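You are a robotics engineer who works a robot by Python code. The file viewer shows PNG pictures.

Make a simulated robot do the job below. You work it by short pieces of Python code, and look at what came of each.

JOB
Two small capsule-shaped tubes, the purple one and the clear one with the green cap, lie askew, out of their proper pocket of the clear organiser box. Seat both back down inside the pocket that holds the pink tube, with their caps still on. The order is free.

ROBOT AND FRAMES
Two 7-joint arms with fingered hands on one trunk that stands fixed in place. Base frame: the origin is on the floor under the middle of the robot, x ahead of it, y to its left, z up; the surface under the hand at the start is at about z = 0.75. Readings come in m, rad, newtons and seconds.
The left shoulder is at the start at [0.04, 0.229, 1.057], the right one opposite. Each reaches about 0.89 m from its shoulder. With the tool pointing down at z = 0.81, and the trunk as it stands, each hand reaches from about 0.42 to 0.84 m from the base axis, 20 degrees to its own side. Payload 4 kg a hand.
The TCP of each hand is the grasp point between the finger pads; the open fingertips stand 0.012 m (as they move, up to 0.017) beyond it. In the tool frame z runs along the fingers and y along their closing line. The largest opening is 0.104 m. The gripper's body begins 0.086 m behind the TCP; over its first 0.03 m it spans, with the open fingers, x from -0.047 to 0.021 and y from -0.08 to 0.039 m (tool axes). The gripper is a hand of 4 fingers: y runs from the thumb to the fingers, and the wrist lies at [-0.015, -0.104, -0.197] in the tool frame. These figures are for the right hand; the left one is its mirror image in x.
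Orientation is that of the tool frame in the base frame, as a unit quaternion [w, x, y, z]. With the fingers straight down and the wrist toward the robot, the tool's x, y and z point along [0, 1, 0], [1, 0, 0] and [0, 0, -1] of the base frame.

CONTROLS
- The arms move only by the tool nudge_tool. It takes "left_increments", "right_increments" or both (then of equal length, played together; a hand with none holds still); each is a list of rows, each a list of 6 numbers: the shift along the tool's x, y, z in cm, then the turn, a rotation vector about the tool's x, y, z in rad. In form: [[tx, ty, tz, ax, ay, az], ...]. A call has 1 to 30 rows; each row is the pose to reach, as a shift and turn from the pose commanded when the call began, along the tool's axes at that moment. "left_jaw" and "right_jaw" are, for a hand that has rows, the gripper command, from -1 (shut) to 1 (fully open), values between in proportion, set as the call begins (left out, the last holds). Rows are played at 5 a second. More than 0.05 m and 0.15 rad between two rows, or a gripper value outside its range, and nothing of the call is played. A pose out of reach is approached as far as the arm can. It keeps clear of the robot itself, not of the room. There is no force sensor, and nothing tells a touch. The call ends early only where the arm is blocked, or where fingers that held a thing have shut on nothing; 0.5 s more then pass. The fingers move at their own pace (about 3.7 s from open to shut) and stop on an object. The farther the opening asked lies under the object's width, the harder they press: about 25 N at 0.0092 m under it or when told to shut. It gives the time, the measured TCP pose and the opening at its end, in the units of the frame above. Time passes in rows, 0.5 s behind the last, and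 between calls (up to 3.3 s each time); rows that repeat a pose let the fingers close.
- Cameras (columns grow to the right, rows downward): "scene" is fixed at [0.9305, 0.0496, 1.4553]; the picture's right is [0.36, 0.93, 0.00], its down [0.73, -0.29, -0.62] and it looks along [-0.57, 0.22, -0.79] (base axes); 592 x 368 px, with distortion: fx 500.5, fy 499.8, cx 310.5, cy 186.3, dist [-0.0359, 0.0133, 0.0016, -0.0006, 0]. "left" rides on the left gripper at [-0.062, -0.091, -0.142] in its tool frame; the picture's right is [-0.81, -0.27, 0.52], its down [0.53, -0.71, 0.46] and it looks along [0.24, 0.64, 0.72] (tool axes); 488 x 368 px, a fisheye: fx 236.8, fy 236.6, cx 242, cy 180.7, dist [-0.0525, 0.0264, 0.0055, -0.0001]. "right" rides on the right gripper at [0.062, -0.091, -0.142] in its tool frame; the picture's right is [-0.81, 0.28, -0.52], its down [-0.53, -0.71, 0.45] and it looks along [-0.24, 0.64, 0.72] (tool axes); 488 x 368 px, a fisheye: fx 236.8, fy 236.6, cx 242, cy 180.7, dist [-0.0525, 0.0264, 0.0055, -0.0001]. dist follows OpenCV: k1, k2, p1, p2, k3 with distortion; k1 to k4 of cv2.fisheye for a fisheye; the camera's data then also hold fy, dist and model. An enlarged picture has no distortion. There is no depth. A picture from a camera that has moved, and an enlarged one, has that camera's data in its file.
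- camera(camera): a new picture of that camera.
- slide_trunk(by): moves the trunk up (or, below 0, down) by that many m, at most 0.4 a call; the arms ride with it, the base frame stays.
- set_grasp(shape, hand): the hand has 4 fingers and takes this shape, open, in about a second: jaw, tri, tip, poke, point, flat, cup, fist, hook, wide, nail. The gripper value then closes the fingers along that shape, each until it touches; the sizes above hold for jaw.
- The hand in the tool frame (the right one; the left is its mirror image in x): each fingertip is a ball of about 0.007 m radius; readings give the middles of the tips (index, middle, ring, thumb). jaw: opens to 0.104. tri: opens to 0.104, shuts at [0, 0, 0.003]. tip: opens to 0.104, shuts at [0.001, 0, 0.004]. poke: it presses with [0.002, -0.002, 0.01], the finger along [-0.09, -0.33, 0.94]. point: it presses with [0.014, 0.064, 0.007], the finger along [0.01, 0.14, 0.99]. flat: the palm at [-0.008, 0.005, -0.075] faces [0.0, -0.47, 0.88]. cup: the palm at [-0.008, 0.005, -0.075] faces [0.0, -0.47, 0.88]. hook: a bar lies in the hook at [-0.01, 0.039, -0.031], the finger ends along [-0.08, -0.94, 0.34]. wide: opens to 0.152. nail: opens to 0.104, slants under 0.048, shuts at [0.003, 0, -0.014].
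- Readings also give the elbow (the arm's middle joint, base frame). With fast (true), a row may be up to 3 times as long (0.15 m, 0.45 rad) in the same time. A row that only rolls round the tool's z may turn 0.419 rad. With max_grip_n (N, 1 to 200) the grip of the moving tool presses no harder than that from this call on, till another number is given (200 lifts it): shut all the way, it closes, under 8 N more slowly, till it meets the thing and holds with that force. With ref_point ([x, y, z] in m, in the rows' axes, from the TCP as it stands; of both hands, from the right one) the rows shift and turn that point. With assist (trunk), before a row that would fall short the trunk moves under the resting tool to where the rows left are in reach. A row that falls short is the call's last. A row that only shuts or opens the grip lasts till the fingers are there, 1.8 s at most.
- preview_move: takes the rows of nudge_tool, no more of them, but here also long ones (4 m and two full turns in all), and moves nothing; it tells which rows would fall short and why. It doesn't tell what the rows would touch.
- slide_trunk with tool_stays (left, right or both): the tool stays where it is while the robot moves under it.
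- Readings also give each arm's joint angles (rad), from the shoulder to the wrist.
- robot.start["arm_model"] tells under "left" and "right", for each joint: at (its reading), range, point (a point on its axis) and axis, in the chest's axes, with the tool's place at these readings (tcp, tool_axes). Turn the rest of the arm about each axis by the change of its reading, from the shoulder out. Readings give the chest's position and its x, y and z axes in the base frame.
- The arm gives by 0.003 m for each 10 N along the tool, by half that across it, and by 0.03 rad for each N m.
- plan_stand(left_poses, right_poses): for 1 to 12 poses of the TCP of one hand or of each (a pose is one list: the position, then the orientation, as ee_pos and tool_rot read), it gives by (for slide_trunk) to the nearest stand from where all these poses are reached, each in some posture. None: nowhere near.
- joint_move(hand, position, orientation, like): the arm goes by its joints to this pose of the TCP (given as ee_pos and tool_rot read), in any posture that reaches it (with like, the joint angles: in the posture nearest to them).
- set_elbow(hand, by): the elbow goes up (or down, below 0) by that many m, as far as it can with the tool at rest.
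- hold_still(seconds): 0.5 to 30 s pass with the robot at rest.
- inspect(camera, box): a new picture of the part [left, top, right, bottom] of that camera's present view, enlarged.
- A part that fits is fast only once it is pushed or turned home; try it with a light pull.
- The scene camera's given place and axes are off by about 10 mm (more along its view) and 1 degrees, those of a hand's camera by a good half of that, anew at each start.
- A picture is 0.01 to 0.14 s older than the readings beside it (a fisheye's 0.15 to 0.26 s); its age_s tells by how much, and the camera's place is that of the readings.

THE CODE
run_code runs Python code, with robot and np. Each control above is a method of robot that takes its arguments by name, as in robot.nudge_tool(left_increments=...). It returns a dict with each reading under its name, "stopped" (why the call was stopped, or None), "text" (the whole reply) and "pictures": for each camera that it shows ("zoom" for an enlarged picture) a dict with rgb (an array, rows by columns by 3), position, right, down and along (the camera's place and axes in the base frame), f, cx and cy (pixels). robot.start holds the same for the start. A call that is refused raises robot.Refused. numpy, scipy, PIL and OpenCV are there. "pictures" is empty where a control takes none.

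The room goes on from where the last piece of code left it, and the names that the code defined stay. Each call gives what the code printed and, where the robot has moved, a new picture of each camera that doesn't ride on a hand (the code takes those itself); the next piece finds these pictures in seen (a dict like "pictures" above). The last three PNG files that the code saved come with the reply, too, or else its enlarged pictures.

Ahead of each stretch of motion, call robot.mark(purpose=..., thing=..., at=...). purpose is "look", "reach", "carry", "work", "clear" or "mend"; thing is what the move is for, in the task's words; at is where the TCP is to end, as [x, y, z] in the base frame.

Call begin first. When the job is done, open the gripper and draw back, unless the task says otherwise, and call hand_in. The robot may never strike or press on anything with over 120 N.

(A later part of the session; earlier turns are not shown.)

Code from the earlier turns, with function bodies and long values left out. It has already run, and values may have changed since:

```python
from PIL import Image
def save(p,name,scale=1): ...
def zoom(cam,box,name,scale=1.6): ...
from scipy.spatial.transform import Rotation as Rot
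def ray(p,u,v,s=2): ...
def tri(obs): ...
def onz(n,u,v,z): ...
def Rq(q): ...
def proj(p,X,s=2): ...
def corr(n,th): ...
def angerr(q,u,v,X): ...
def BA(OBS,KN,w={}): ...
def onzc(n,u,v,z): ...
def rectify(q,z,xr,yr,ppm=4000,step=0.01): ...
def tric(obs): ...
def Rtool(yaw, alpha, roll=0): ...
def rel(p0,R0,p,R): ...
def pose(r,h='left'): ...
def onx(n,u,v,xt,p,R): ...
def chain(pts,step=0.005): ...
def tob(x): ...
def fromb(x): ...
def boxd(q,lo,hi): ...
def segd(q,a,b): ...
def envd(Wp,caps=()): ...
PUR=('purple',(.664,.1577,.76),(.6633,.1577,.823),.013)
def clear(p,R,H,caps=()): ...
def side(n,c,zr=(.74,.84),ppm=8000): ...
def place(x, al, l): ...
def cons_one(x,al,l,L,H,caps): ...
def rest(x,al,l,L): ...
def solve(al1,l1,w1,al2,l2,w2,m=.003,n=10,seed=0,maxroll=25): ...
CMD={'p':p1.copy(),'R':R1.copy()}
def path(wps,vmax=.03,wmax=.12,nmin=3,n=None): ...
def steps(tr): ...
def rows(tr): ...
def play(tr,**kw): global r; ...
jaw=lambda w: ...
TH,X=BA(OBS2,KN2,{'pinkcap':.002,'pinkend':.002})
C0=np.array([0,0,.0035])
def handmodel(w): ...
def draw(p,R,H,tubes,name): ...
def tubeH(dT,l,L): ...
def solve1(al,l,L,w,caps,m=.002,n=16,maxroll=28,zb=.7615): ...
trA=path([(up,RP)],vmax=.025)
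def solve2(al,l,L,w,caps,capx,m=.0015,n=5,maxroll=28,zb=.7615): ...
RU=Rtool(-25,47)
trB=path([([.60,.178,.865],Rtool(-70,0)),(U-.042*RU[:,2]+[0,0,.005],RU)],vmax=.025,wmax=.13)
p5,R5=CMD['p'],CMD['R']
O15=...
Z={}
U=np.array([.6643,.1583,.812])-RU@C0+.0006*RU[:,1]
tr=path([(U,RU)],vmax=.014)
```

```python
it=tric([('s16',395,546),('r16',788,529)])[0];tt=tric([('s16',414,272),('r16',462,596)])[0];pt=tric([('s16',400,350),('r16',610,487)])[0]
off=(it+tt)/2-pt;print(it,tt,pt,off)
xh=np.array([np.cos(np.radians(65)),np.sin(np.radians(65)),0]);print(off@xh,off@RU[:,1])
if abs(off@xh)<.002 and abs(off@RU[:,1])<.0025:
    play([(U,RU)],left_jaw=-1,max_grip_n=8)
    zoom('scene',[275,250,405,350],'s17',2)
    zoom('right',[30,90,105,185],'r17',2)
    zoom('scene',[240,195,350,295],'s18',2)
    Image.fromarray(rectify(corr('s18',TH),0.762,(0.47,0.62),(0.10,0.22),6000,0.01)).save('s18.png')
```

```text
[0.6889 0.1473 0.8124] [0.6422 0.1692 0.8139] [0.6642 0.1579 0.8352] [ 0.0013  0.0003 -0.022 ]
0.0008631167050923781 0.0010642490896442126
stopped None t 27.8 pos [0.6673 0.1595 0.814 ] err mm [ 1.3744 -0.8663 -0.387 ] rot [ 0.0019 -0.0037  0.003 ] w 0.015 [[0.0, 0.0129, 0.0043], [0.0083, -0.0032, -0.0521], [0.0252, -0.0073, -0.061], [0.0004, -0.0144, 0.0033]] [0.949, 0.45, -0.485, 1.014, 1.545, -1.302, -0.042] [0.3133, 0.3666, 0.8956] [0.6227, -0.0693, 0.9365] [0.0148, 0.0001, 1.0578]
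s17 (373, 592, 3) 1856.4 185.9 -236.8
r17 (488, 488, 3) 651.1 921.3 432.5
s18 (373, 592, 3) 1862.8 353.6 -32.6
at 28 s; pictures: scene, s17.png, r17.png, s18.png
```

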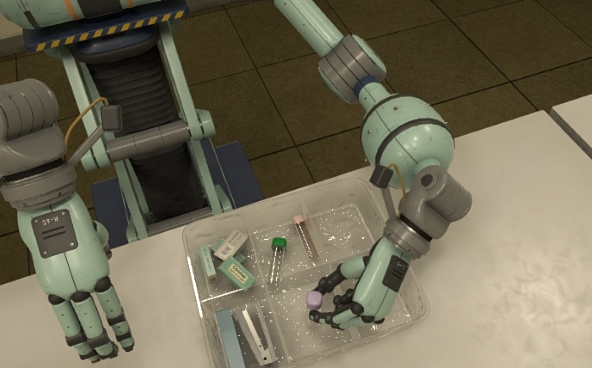

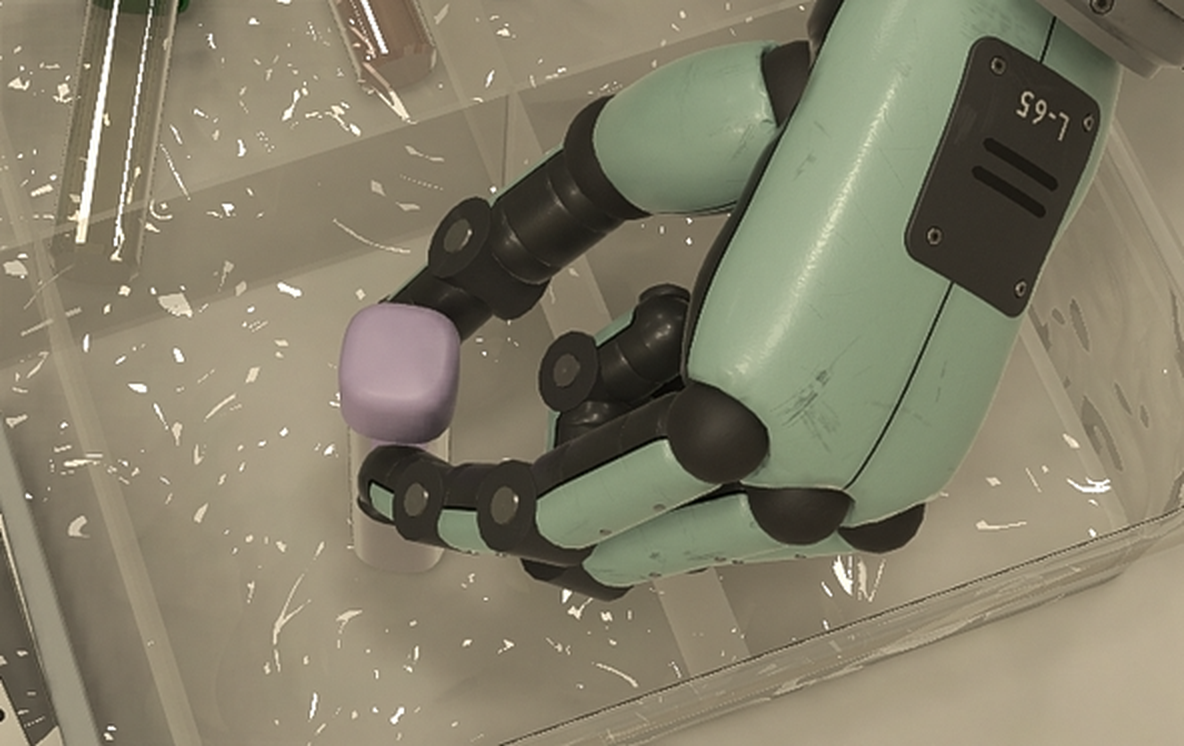

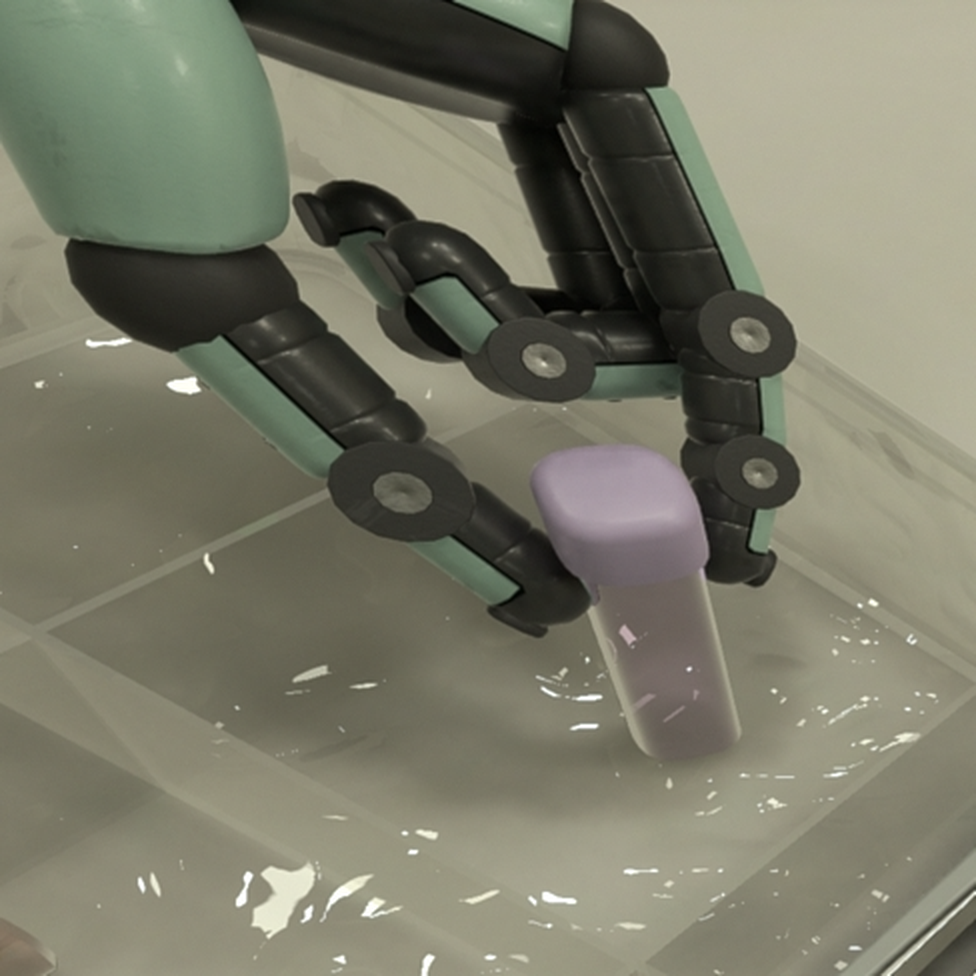

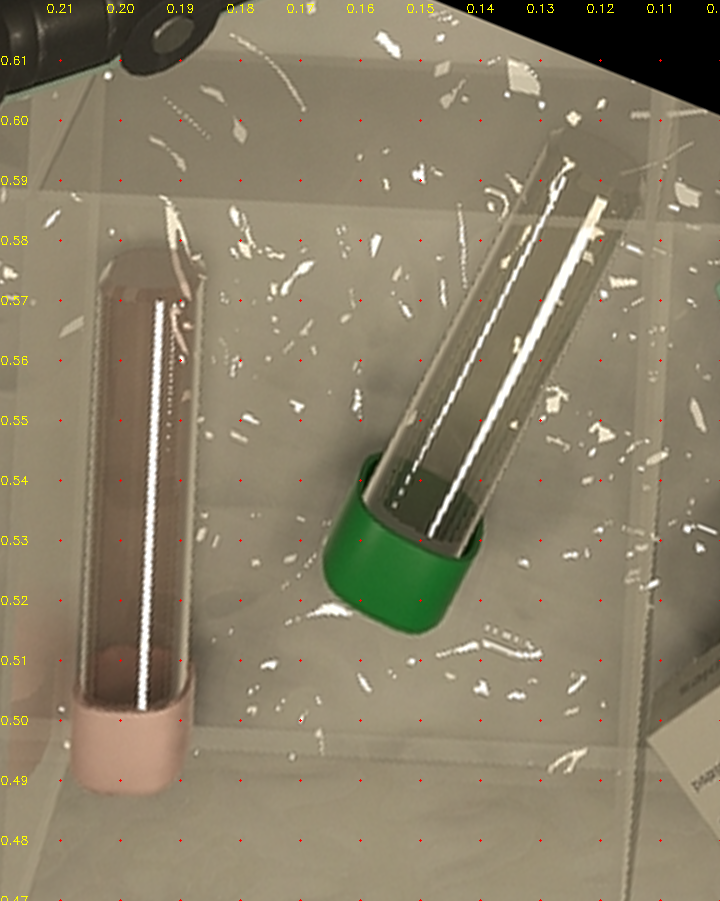

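```python
gc=np.array([.5285,.1525,.7625]);gb=np.array([.594,.1215,.761])
GT=('green',gc+(gb-gc)*.04,gb+(gc-gb)*.11,.0095);GC=('gcap',gc-(gb-gc)*.02,gc+(gb-gc)*.02,.0122)
PINK=('pink',(.498,.198,.7615),(.567,.195,.7605),.009)
v=solve2(47,.061,.084,.024,[PINK,GT,GC],.508);print(v)
x2=list(v)+[.7612];x2[1]-=.0003
print({k:round(float(v)*1000,1) for k,v in cons_one(x2,47,.061,.084,handmodel(.024),[PINK,GT,GC]).items()})
pQ,RQ,cQ,dQ=place(x2,47,.061);print(pQ,cQ,cQ+dQ*.061)
dT2=RU.T@[0,0,-1.]
HT=np.vstack([handmodel(.018),tubeH(dT2,.061,.084)])
tr=path([(U+[0,0,.04],RU),(U+[-.015,.002,.068],Rtool(-32,38)),([.59,.17,.88],Rtool(-60,10,5)),(pQ+[.004,0,.055],RQ)],vmax=.022,wmax=.125)
print(steps(tr))
for p,R in tr: print(p,min(clear(p,R,HT,[PINK,GT,GC]).items(),key=lambda t:t[1]))
print(robot.preview_move(left_increments=rows(tr+[(pQ,RQ)]))['text'])
```

```text
[ 0.5171  0.176  -1.9745 21.7798 17.0278]
{'floor': 20.5, 'long': 69.4, 'ldiv': 1.7, 'rdiv': 11.9, 'near': 1.4, 'far': 188.3, 'left': 97.7, 'pink': 11.4, 'green': 7.0, 'gcap': 1.2, 't_long': 27.7, 't_ldiv': 21.7, 't_rdiv': 52.8, 't_near': 7.9, 't_far': 142.2, 't_left': 111.4, 't_pink': 1.7, 't_green': 8.0, 't_gcap': 4.6}
[0.5157 0.175  0.787 ] [0.5171 0.1757 0.7838] [0.5737 0.1738 0.7612]
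(20, np.float64(0.021617549632539066), 0.14141928140881962)
[0.6659 0.1604 0.8189] ('floor', 0.0)
[0.6659 0.1604 0.832 ] ('floor', 13.1)
[0.6659 0.1604 0.852 ] ('ldiv', 32.2)
[0.6601 0.1611 0.8728] ('ldiv', 31.2)
[0.6492 0.1626 0.8824] ('ldiv', 30.5)
[0.6394 0.1639 0.8823] ('ldiv', 27.3)
[0.6292 0.1653 0.882 ] ('ldiv', 24.9)
[0.6187 0.1667 0.8816] ('ldiv', 23.5)
[0.6082 0.168  0.8812] ('ldiv', 23.0)
[0.5981 0.1692 0.8806] ('long', 22.0)
[0.5884 0.1701 0.8799] ('long', 22.0)
[0.579  0.171  0.8782] ('long', 22.3)
[0.5698 0.1718 0.8754] ('long', 22.2)
[0.5607 0.1725 0.8714] ('long', 21.8)
[0.5518 0.1732 0.8666] ('long', 21.4)
[0.5431 0.1738 0.8609] ('long', 21.6)
[0.5346 0.1744 0.8545] ('long', 22.5)
[0.5262 0.1748 0.8477] ('ldiv', 23.9)
[0.5214 0.175  0.8434] ('ldiv', 24.9)
[0.5197 0.175  0.842 ] ('ldiv', 25.4)
every row is in reach
left fingertips at the last pose, as now bent (base frame): [[0.516, 0.163, 0.779], [0.504, 0.165, 0.836], [0.517, 0.163, 0.851], [0.519, 0.189, 0.787]]
at 28 s; pictures: scene
```

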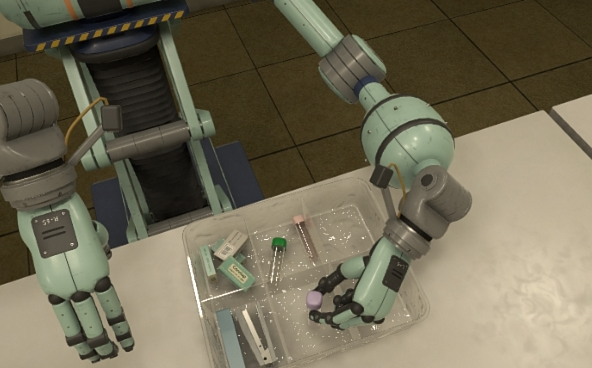

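```python
robot.mark(purpose='carry',thing='purple tube',at=[float(v) for v in pQ])
tr=path([(U+[0,0,.04],RU),(U+[-.015,.002,.068],Rtool(-32,38)),([.59,.17,.88],Rtool(-60,10,5)),(pQ+[.004,0,.042],RQ)],vmax=.022,wmax=.125)
print(steps(tr),min(min(clear(p,R,HT,[PINK,GT,GC]).values()) for p,R in tr[1:]))
play(tr)
zoom('scene',[230,165,370,280],'s19',2)
zoom('right',[0,150,75,260],'r19',2)
zoom('left',[150,130,330,310],'l19',2)
```

```text
(20, np.float64(0.021617549632539066), 0.14141928140881962) 13.1
stopped None t 32.2 pos [0.5195 0.1746 0.8272] err mm [-0.2347 -0.4349 -1.7919] rot [-0.0004  0.0002  0.004 ] w 0.0138 [[0.0003, 0.0135, 0.0039], [0.0083, -0.0014, -0.0591], [0.0247, -0.0045, -0.0659], [-0.0005, -0.015, 0.0031]] [0.953, 0.759, -0.794, 1.957, 1.307, -1.522, -0.923] [0.2705, 0.4527, 0.9215] [0.6228, -0.0693, 0.9365] [0.0144, -0.0002, 1.0559]
s19 (373, 592, 3) 1621.2 329.9 69.0
r19 (488, 488, 3) 511.3 937.8 146.0
l19 (488, 488, 3) 530.6 249.9 129.4
at 32 s; pictures: scene, s19.png, r19.png, l19.png
```

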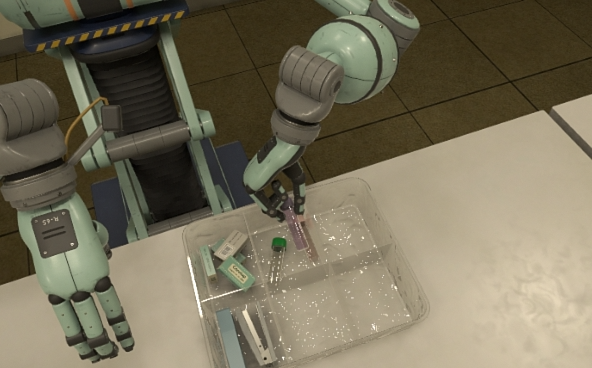

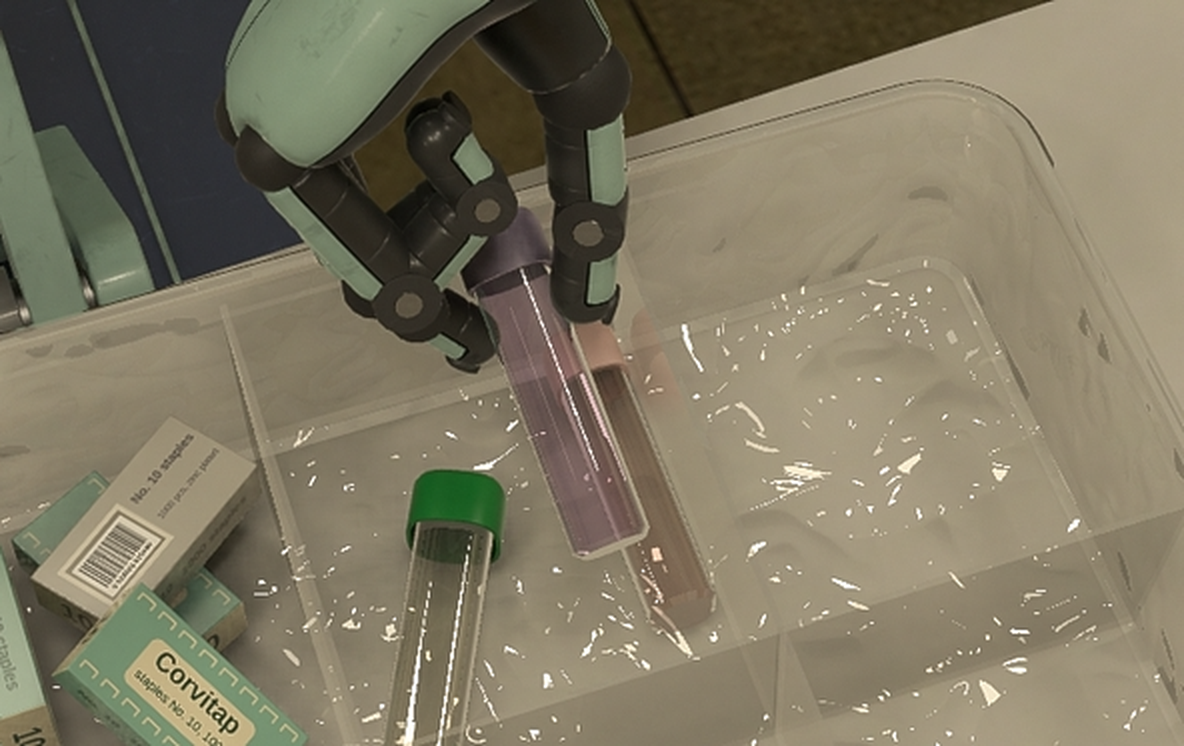

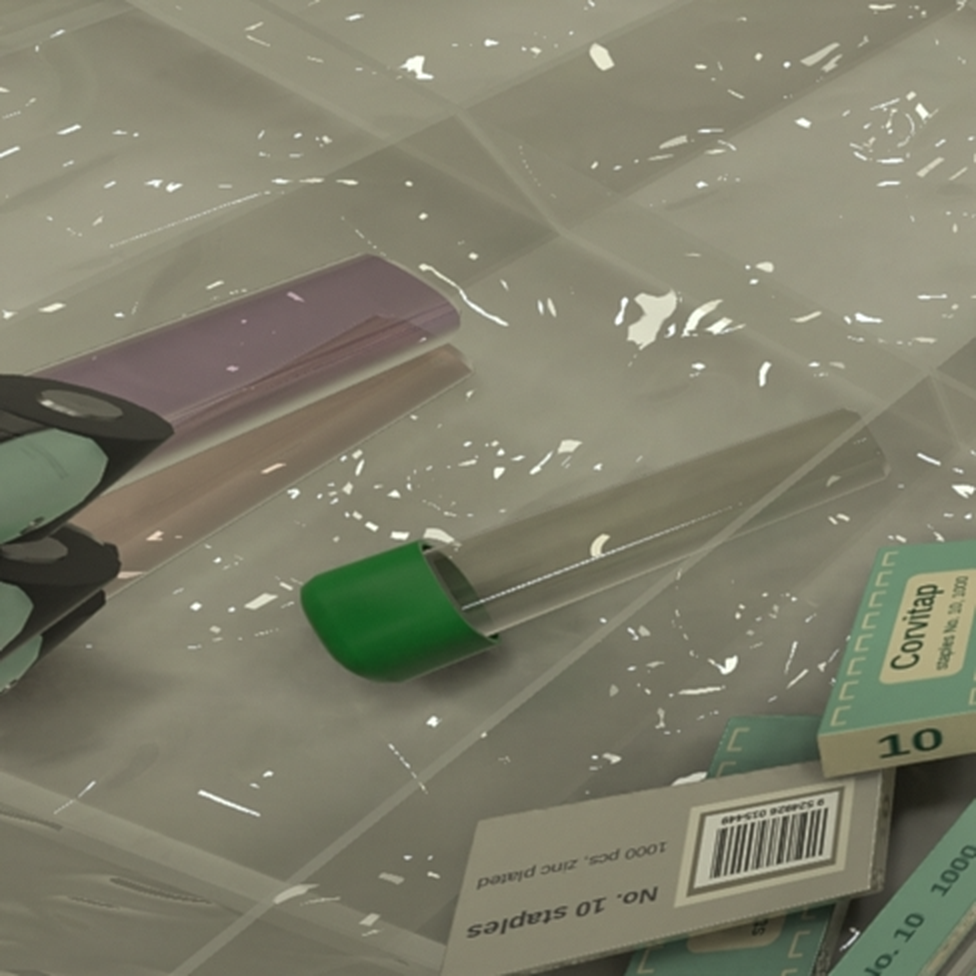

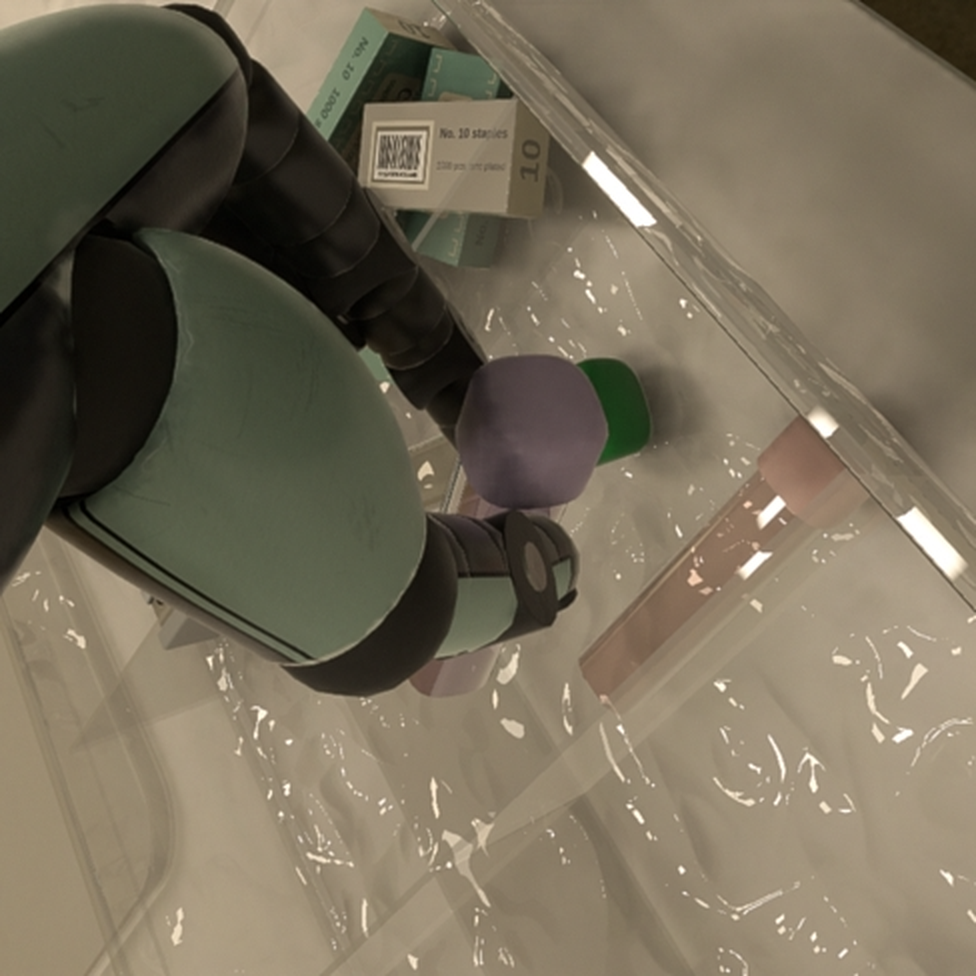

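```python
p6,R6=CMD['p'],CMD['R']
for k,o in {'bot':[('s19',611,545),('r19',414,291),('l19',450,672)],'top':[('s19',492,226),('l19',545,420)],'ttip':[('s19',584,293),('l19',533,560)],'pinkend':[('s19',683,612),('r19',425,345),('l19',603,675)]}.items():
    x,e=tric(o);print(k,x,e,tric(o[:2]))
print('pred bot',p6+R6@(C0+dT2*.061),'top',p6+R6@(C0-dT2*.023),'ttip',p6+R6@[0,-.015,.003])
print(onzc('s19',528,316,.825))
```

```text
bot [0.5747 0.1772 0.8039] [1.0, 0.9, 0.9] (array([0.575 , 0.1762, 0.8056]), [0.6, 0.6])
top [0.5001 0.177  0.8337] [0.6, 0.6] (array([0.5001, 0.177 , 0.8337]), [0.6, 0.6])
ttip [0.5221 0.1895 0.8293] [1.2, 1.2] (array([0.5221, 0.1895, 0.8293]), [1.2, 1.2])
pinkend [0.5746 0.1922 0.7638] [2.2, 0.8, 1.7] (array([0.5742, 0.1943, 0.7606]), [0.7, 0.7])
pred bot [0.5777 0.1738 0.8032] top [0.4997 0.1765 0.8344] ttip [0.523  0.1899 0.8304]
[0.5211 0.1772 0.825 ]
at 32 s; pictures: none, as the robot has not moved
```

```python
RQ2=Rot.from_euler('z',-1.3,degrees=True).as_matrix()@RQ;pQ2=pQ+[.0005,-.0006,-.001]
print(clear(pQ2,RQ2,handmodel(.024),[PINK,GT,GC]))
tr=path([(pQ2,RQ2)],vmax=.01);print(steps(tr))
play(tr)
zoom('scene',[230,175,370,290],'s20',2)
zoom('right',[0,150,75,260],'r20',2)
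zoom('left',[150,130,330,310],'l20',2)
```

```text
{'floor': 18.5, 'long': 69.5, 'ldiv': 1.9, 'rdiv': 11.6, 'near': 0.5, 'far': 188.6, 'left': 98.0, 'pink': 10.5, 'green': 6.1, 'gcap': 0.3}
(8, np.float64(0.007704710492647466), 0.004051657192129771)
stopped None t 34.3 pos [0.5169 0.1734 0.7841] err mm [ 0.6653 -1.0349 -1.8919] rot [-0.0009  0.0009 -0.0023] w 0.0137 [[-0.0006, 0.0128, 0.0046], [0.0083, -0.0014, -0.0591], [0.0247, -0.0045, -0.0659], [0.0014, -0.0147, 0.0034]] [0.869, 0.771, -0.82, 1.955, 1.253, -1.44, -0.972] [0.2527, 0.455, 0.904] [0.6227, -0.0693, 0.9365] [0.0144, -0.0002, 1.0559]
s20 (373, 592, 3) 1620.0 329.8 36.5
r20 (488, 488, 3) 511.3 937.8 146.0
l20 (488, 488, 3) 530.6 249.9 129.4
at 34 s; pictures: scene, s20.png, r20.png, l20.png
```

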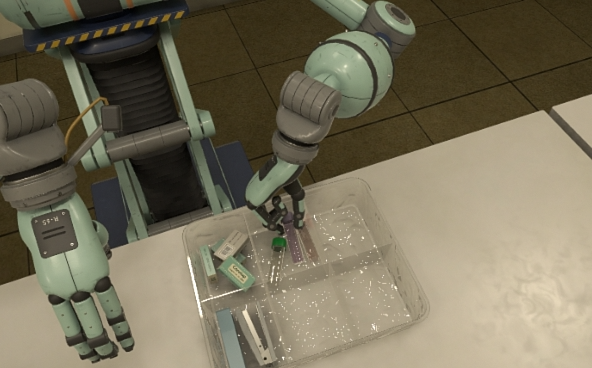

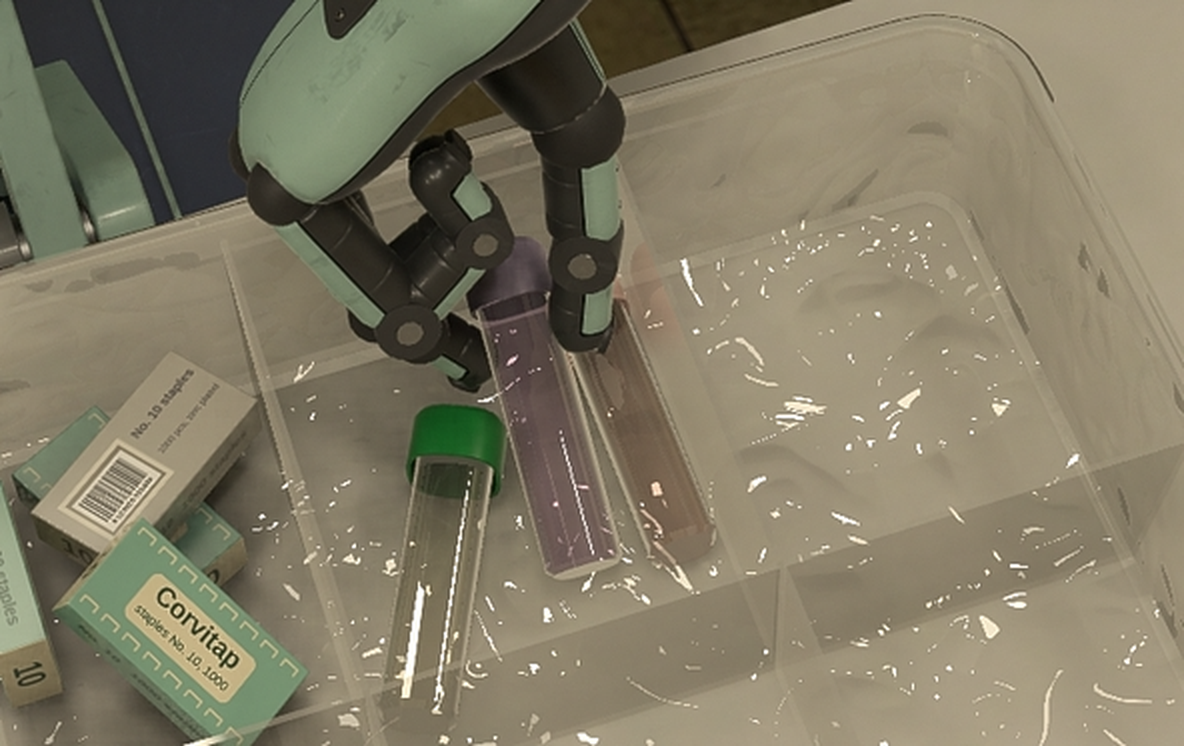

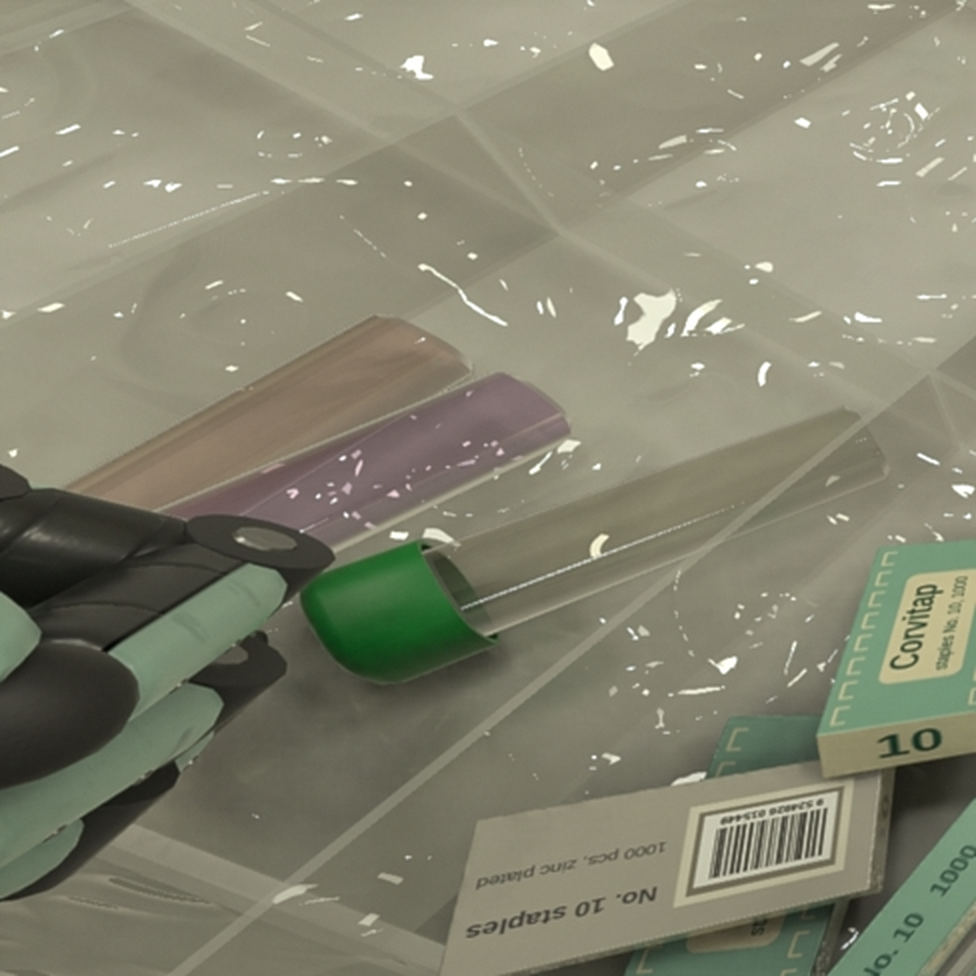

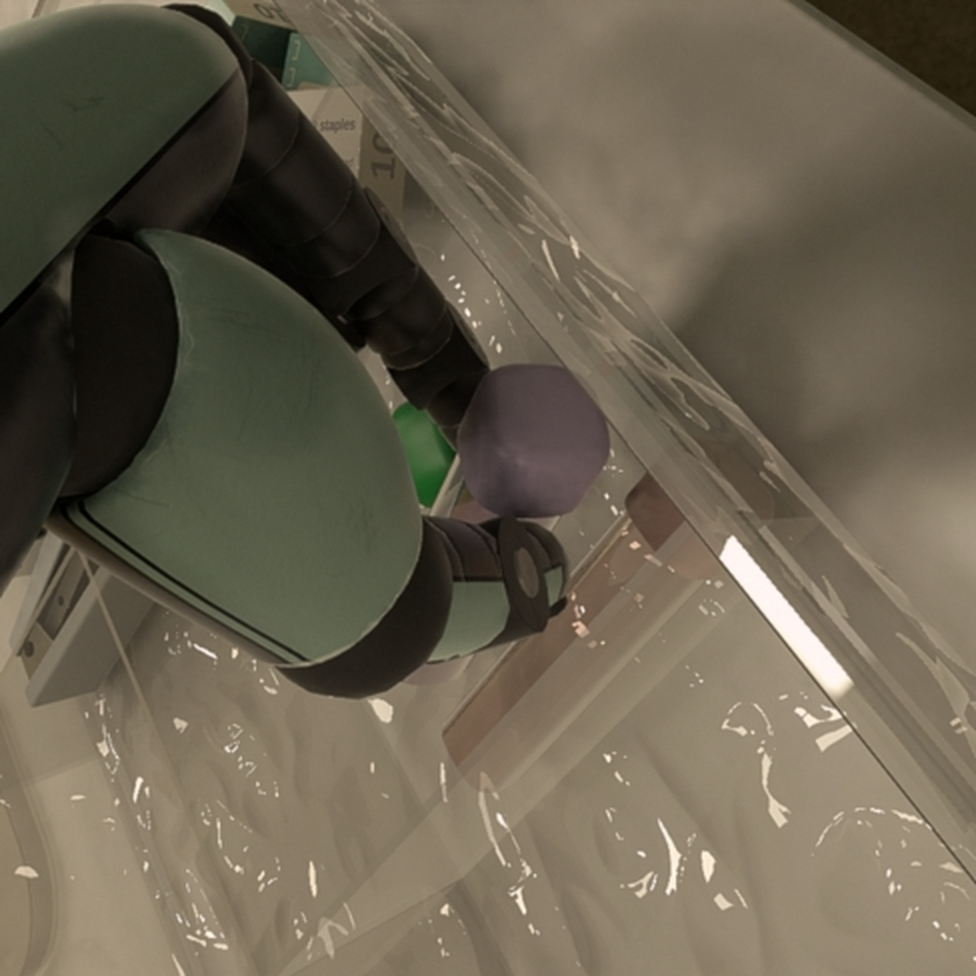

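```python
b_=tric([('s20',583,568),('r20',536,400)]);t_=tric([('s20',499,255),('l20',550,428)]);print(b_,t_,onzc('s20',521,345,.783))
Image.fromarray(rectify(corr('s20',TH),0.762,(0.47,0.62),(0.10,0.22),6000,0.01)).save('a.png')
```

```text
(array([0.5729, 0.1693, 0.7653]), [0.5, 0.5]) (array([0.4982, 0.1778, 0.7912]), [0.7, 0.7]) [0.5191 0.1746 0.783 ]
at 34 s; pictures: a.png
```

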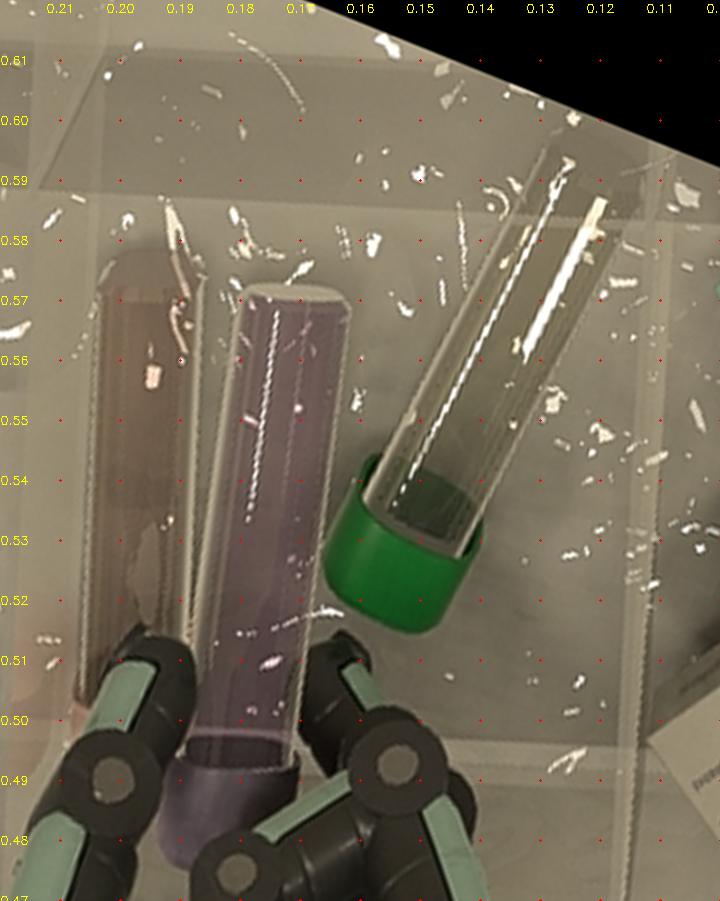

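```python
pQ3=pQ2+[.0045,.0002,.0012]
play([((pQ2+pQ3)/2+[0,0,.0005],RQ2),(pQ3,RQ2)])
robot.mark(purpose='clear',thing='purple tube',at=[.50,.30,.96])
play([(pQ3,RQ2)],left_jaw=jaw(.025))
zoom('scene',[230,175,370,290],'s21',2)
zoom('right',[0,150,75,260],'r21',2)
zoom('left',[150,130,330,310],'l21',2)
```

```text
stopped None t 35.0 pos [0.5199 0.1749 0.787 ] err mm [-0.8347  0.2651 -0.1919] rot [-0.0009  0.0009 -0.0023] w 0.0138 [[-0.0006, 0.0128, 0.0046], [0.0083, -0.0014, -0.0591], [0.0247, -0.0045, -0.0659], [-0.0001, -0.0152, 0.0027]] [0.876, 0.764, -0.822, 1.939, 1.257, -1.442, -0.981] [0.2573, 0.451, 0.9026] [0.6228, -0.0693, 0.9365] [0.0144, -0.0002, 1.0559]
stopped None t 36.5 pos [0.5198 0.1749 0.7869] err mm [-0.9347  0.2651 -0.2919] rot [ 0.0007  0.0009 -0.    ] w 0.0229 [[-0.001, 0.0194, 0.0039], [0.0088, -0.0044, -0.05], [0.0258, -0.0069, -0.0568], [0.0005, -0.0203, 0.0034]] [0.876, 0.764, -0.822, 1.939, 1.255, -1.442, -0.981] [0.2573, 0.451, 0.9026] [0.6227, -0.0693, 0.9365] [0.0144, -0.0002, 1.0559]
s21 (373, 592, 3) 1620.0 329.8 36.5
r21 (488, 488, 3) 511.3 937.8 146.0
l21 (488, 488, 3) 530.6 249.9 129.4
at 37 s; pictures: scene, s21.png, r21.png, l21.png
```

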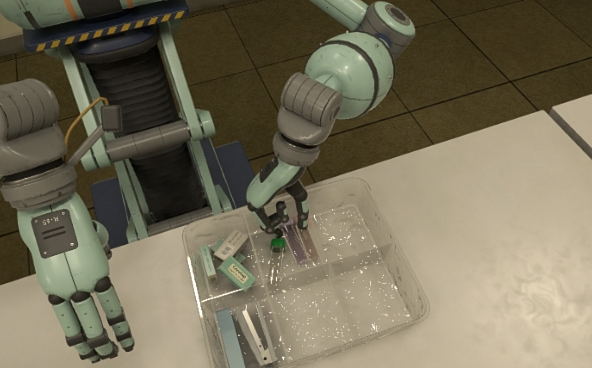

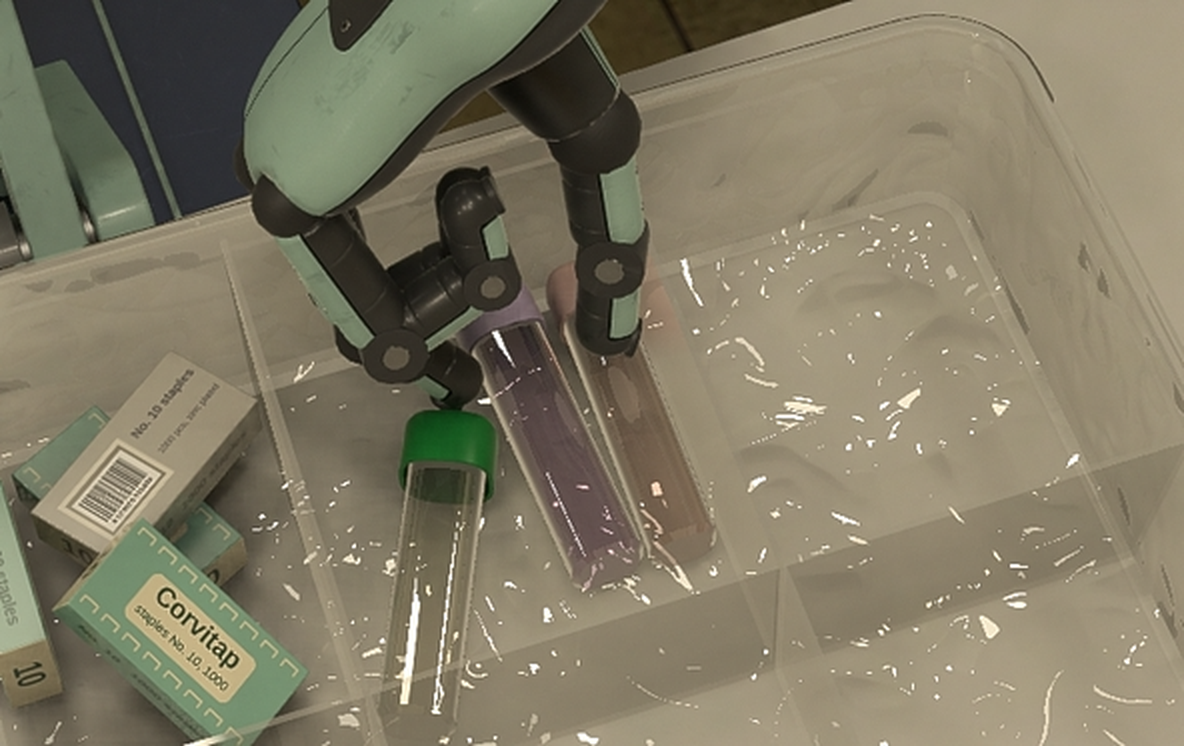

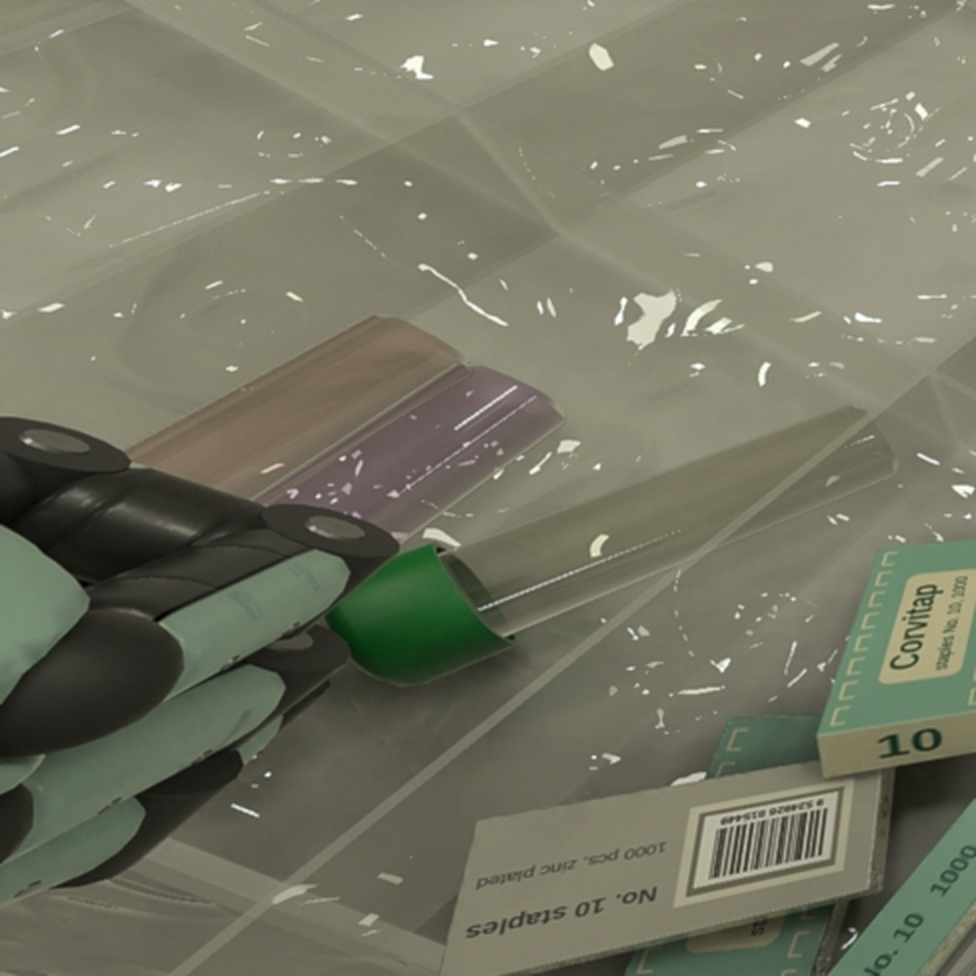

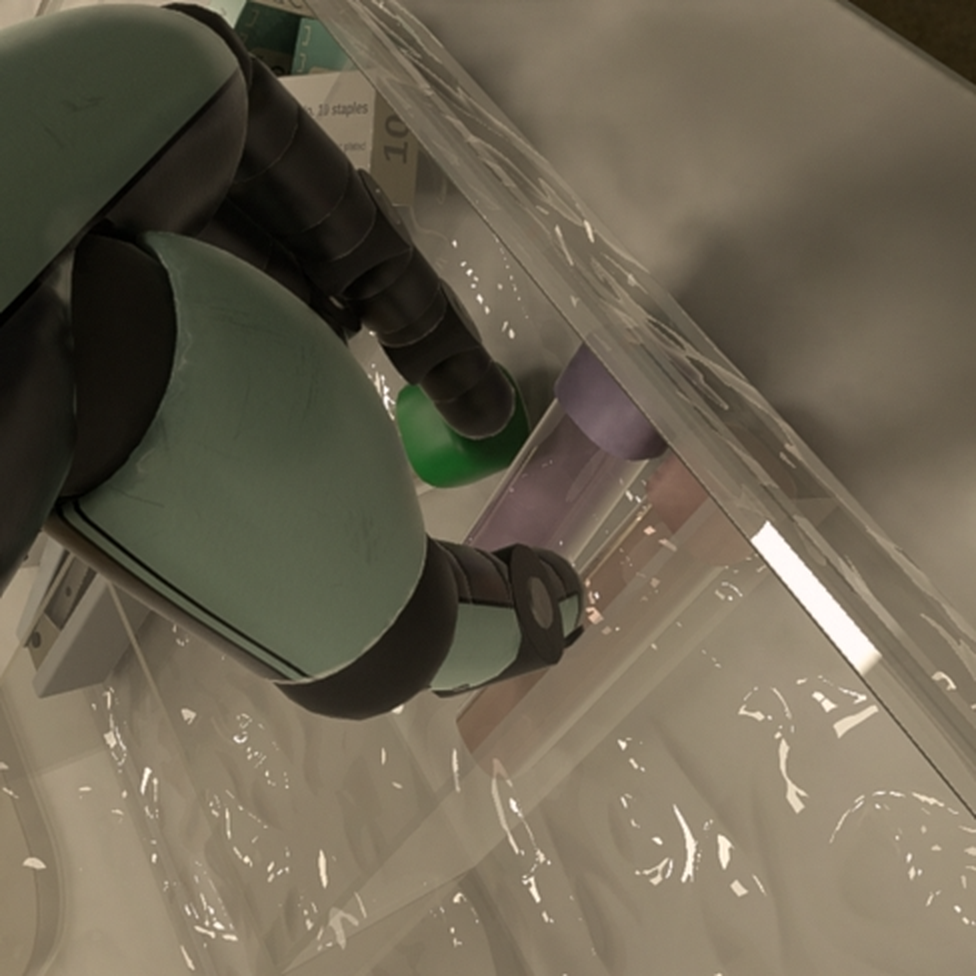

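```python
tr=path([(pQ3+[0,-.002,.06],RQ2)],vmax=.025);print(steps(tr),[min(clear(p,R,handmodel(.026)).values()) for p,R in tr])
play(tr)
tr=path([([.50,.30,.96],Rtool(-65,0,0))],vmax=.025);print(steps(tr),[min(clear(p,R,handmodel(.06)).values()) for p,R in tr])
pv=robot.preview_move(left_increments=rows(tr))['text'];print(pv)
if pv.startswith('every row'): play(tr,left_jaw=1)
zoom('scene',[230,185,370,300],'s22',2)
zoom('right',[0,150,90,280],'r22',2)
zoom('scene',[170,160,450,368],'s23',2)
```

```text
(6, np.float64(0.016675923355337425), 0.0) [2.6, 6.5, 16.0, 30.5, 39.2, 41.5]
stopped None t 38.2 pos [0.5219 0.171  0.8469] err mm [ 1.1653 -1.6349 -0.2919] rot [ 0.0007  0.0009 -0.    ] w 0.0229 [[-0.001, 0.0194, 0.0039], [0.009, -0.0039, -0.0477], [0.0251, -0.008, -0.055], [0.0005, -0.0203, 0.0034]] [0.991, 0.747, -0.784, 1.951, 1.339, -1.553, -0.925] [0.2768, 0.4477, 0.9291] [0.6227, -0.0692, 0.9365] [0.0144, -0.0002, 1.0559]
(10, np.float64(0.02255243714835651), 0.10376699678313833) [38.6, 45.5, 58.0, 71.9, 86.5, 101.4, 116.1, 129.8, 138.2, 141.0]
every row is in reach
left fingertips at the last pose, as now bent (base frame): [[0.507, 0.282, 0.955], [0.507, 0.307, 1.005], [0.52, 0.316, 1.014], [0.492, 0.317, 0.955]]
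stopped None t 40.7 pos [0.4989 0.2989 0.9603] err mm [-1.1 -1.1  0.3] rot [-0.0004  0.002   0.0031] w 0.095 [[-0.0017, 0.056, 0.0027], [0.009, -0.0039, -0.0477], [0.0251, -0.008, -0.055], [0.0005, -0.0597, 0.0013]] [1.037, 1.018, -0.504, 1.794, 1.717, -1.621, -0.459] [0.2197, 0.5121, 0.9813] [0.6228, -0.0694, 0.9364] [0.0144, -0.0003, 1.0564]
s22 (373, 592, 3) 1620.0 329.8 4.1
r22 (488, 488, 3) 206.4 442.5 45.1
s23 (373, 592, 3) 891.9 296.6 47.1
at 41 s; pictures: scene, s22.png, r22.png, s23.png
```

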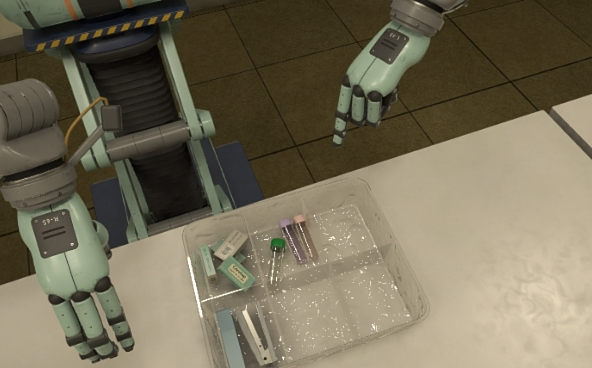

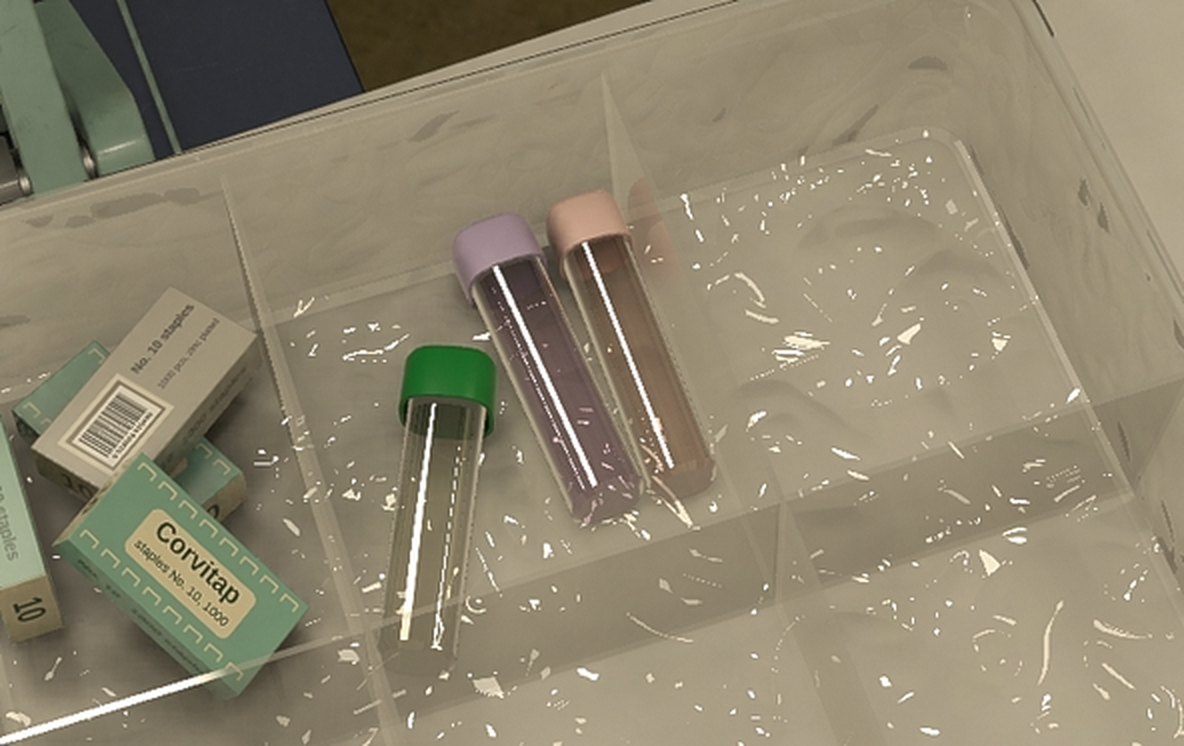

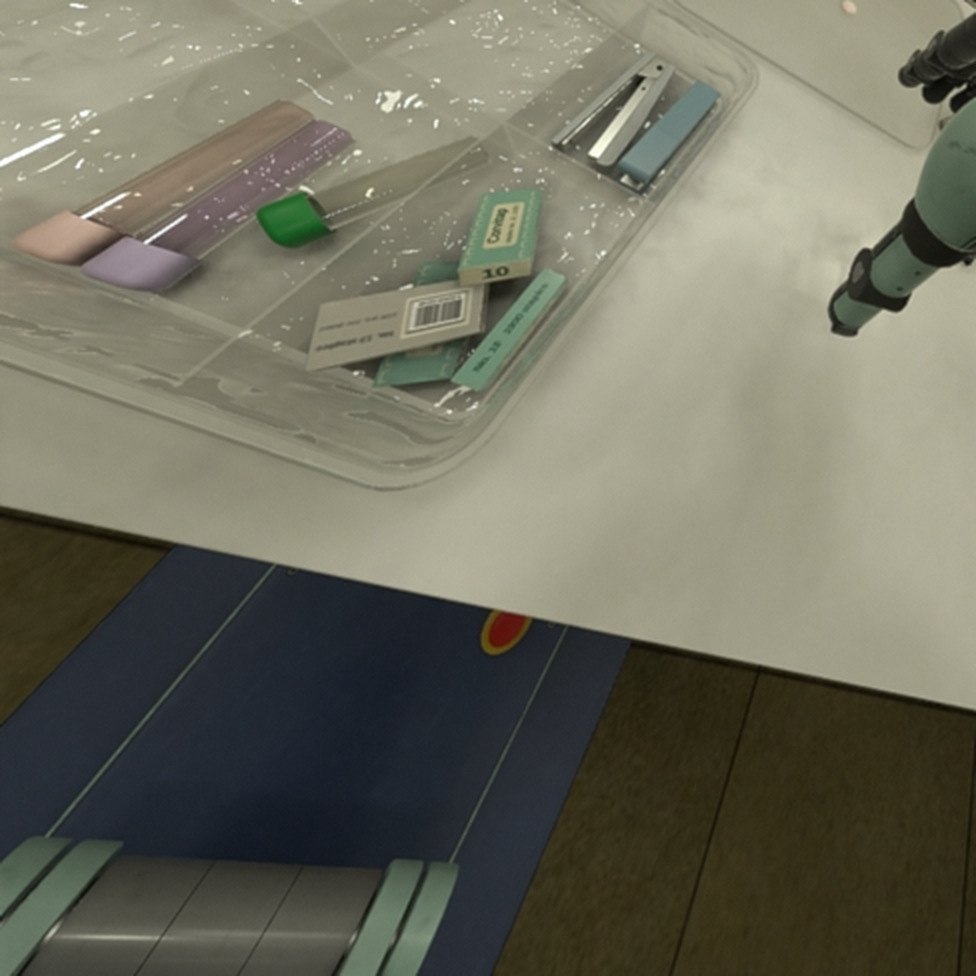

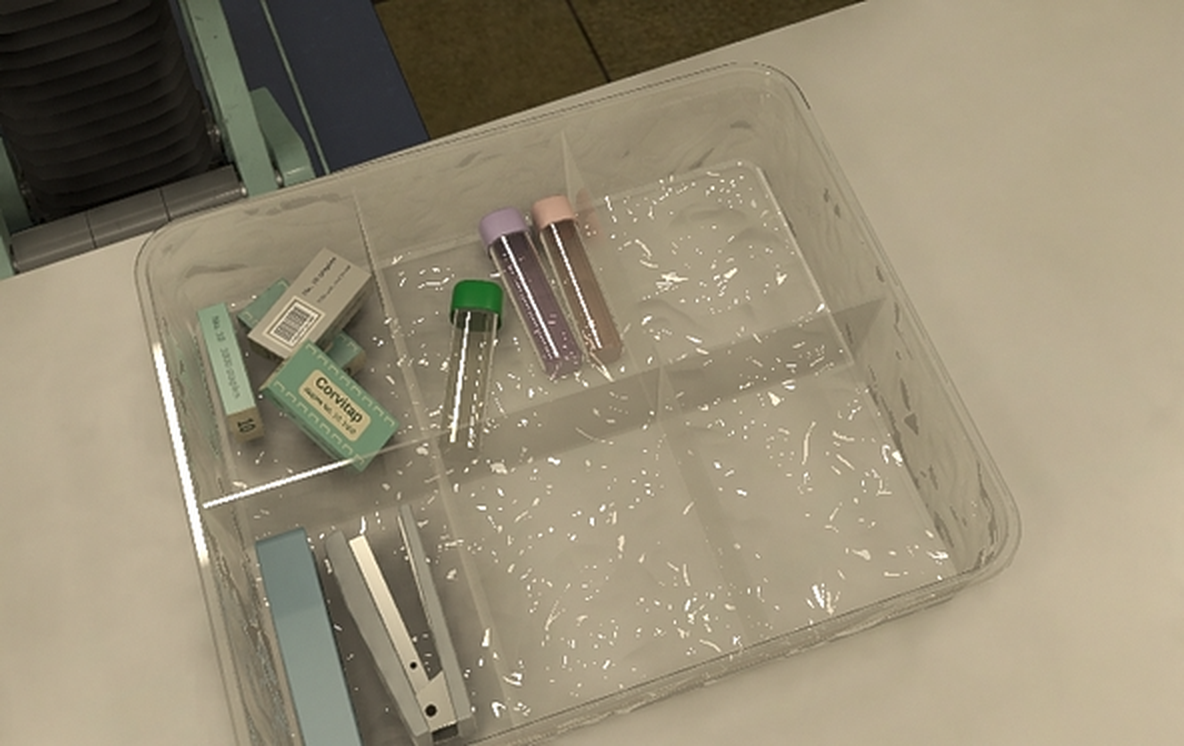

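```python
for k,o in {'pcap':[('s22',497,255),('r22',141,263)],'pend':[('s22',607,503),('r22',333,134)],'gcap':[('s22',448,390),('r22',295,219)],'gend':[('s22',418,654),('r22',478,151)],'pinkcap':[('s22',590,232),('r22',64,237)]}.items():
    x,e=tric(o);print(k,x,tob(x),e)
```

```text
pcap [0.5   0.174 0.765] [-0.1063 -0.0367  0.764 ] [1.3, 1.3]
pend [0.5716 0.176  0.759 ] [-0.0348 -0.031   0.758 ] [0.3, 0.3]
gcap [0.5324 0.1497 0.7664] [-0.0727 -0.0593  0.7654] [0.7, 0.7]
gend [0.5938 0.12   0.7623] [-0.0099 -0.0858  0.7613] [0.8, 0.8]
pinkcap [0.4999 0.1995 0.7625] [-0.1076 -0.0112  0.7615] [0.3, 0.3]
at 41 s; pictures: none, as the robot has not moved
```

Request:
hand_in()

```text
Handed in.
```

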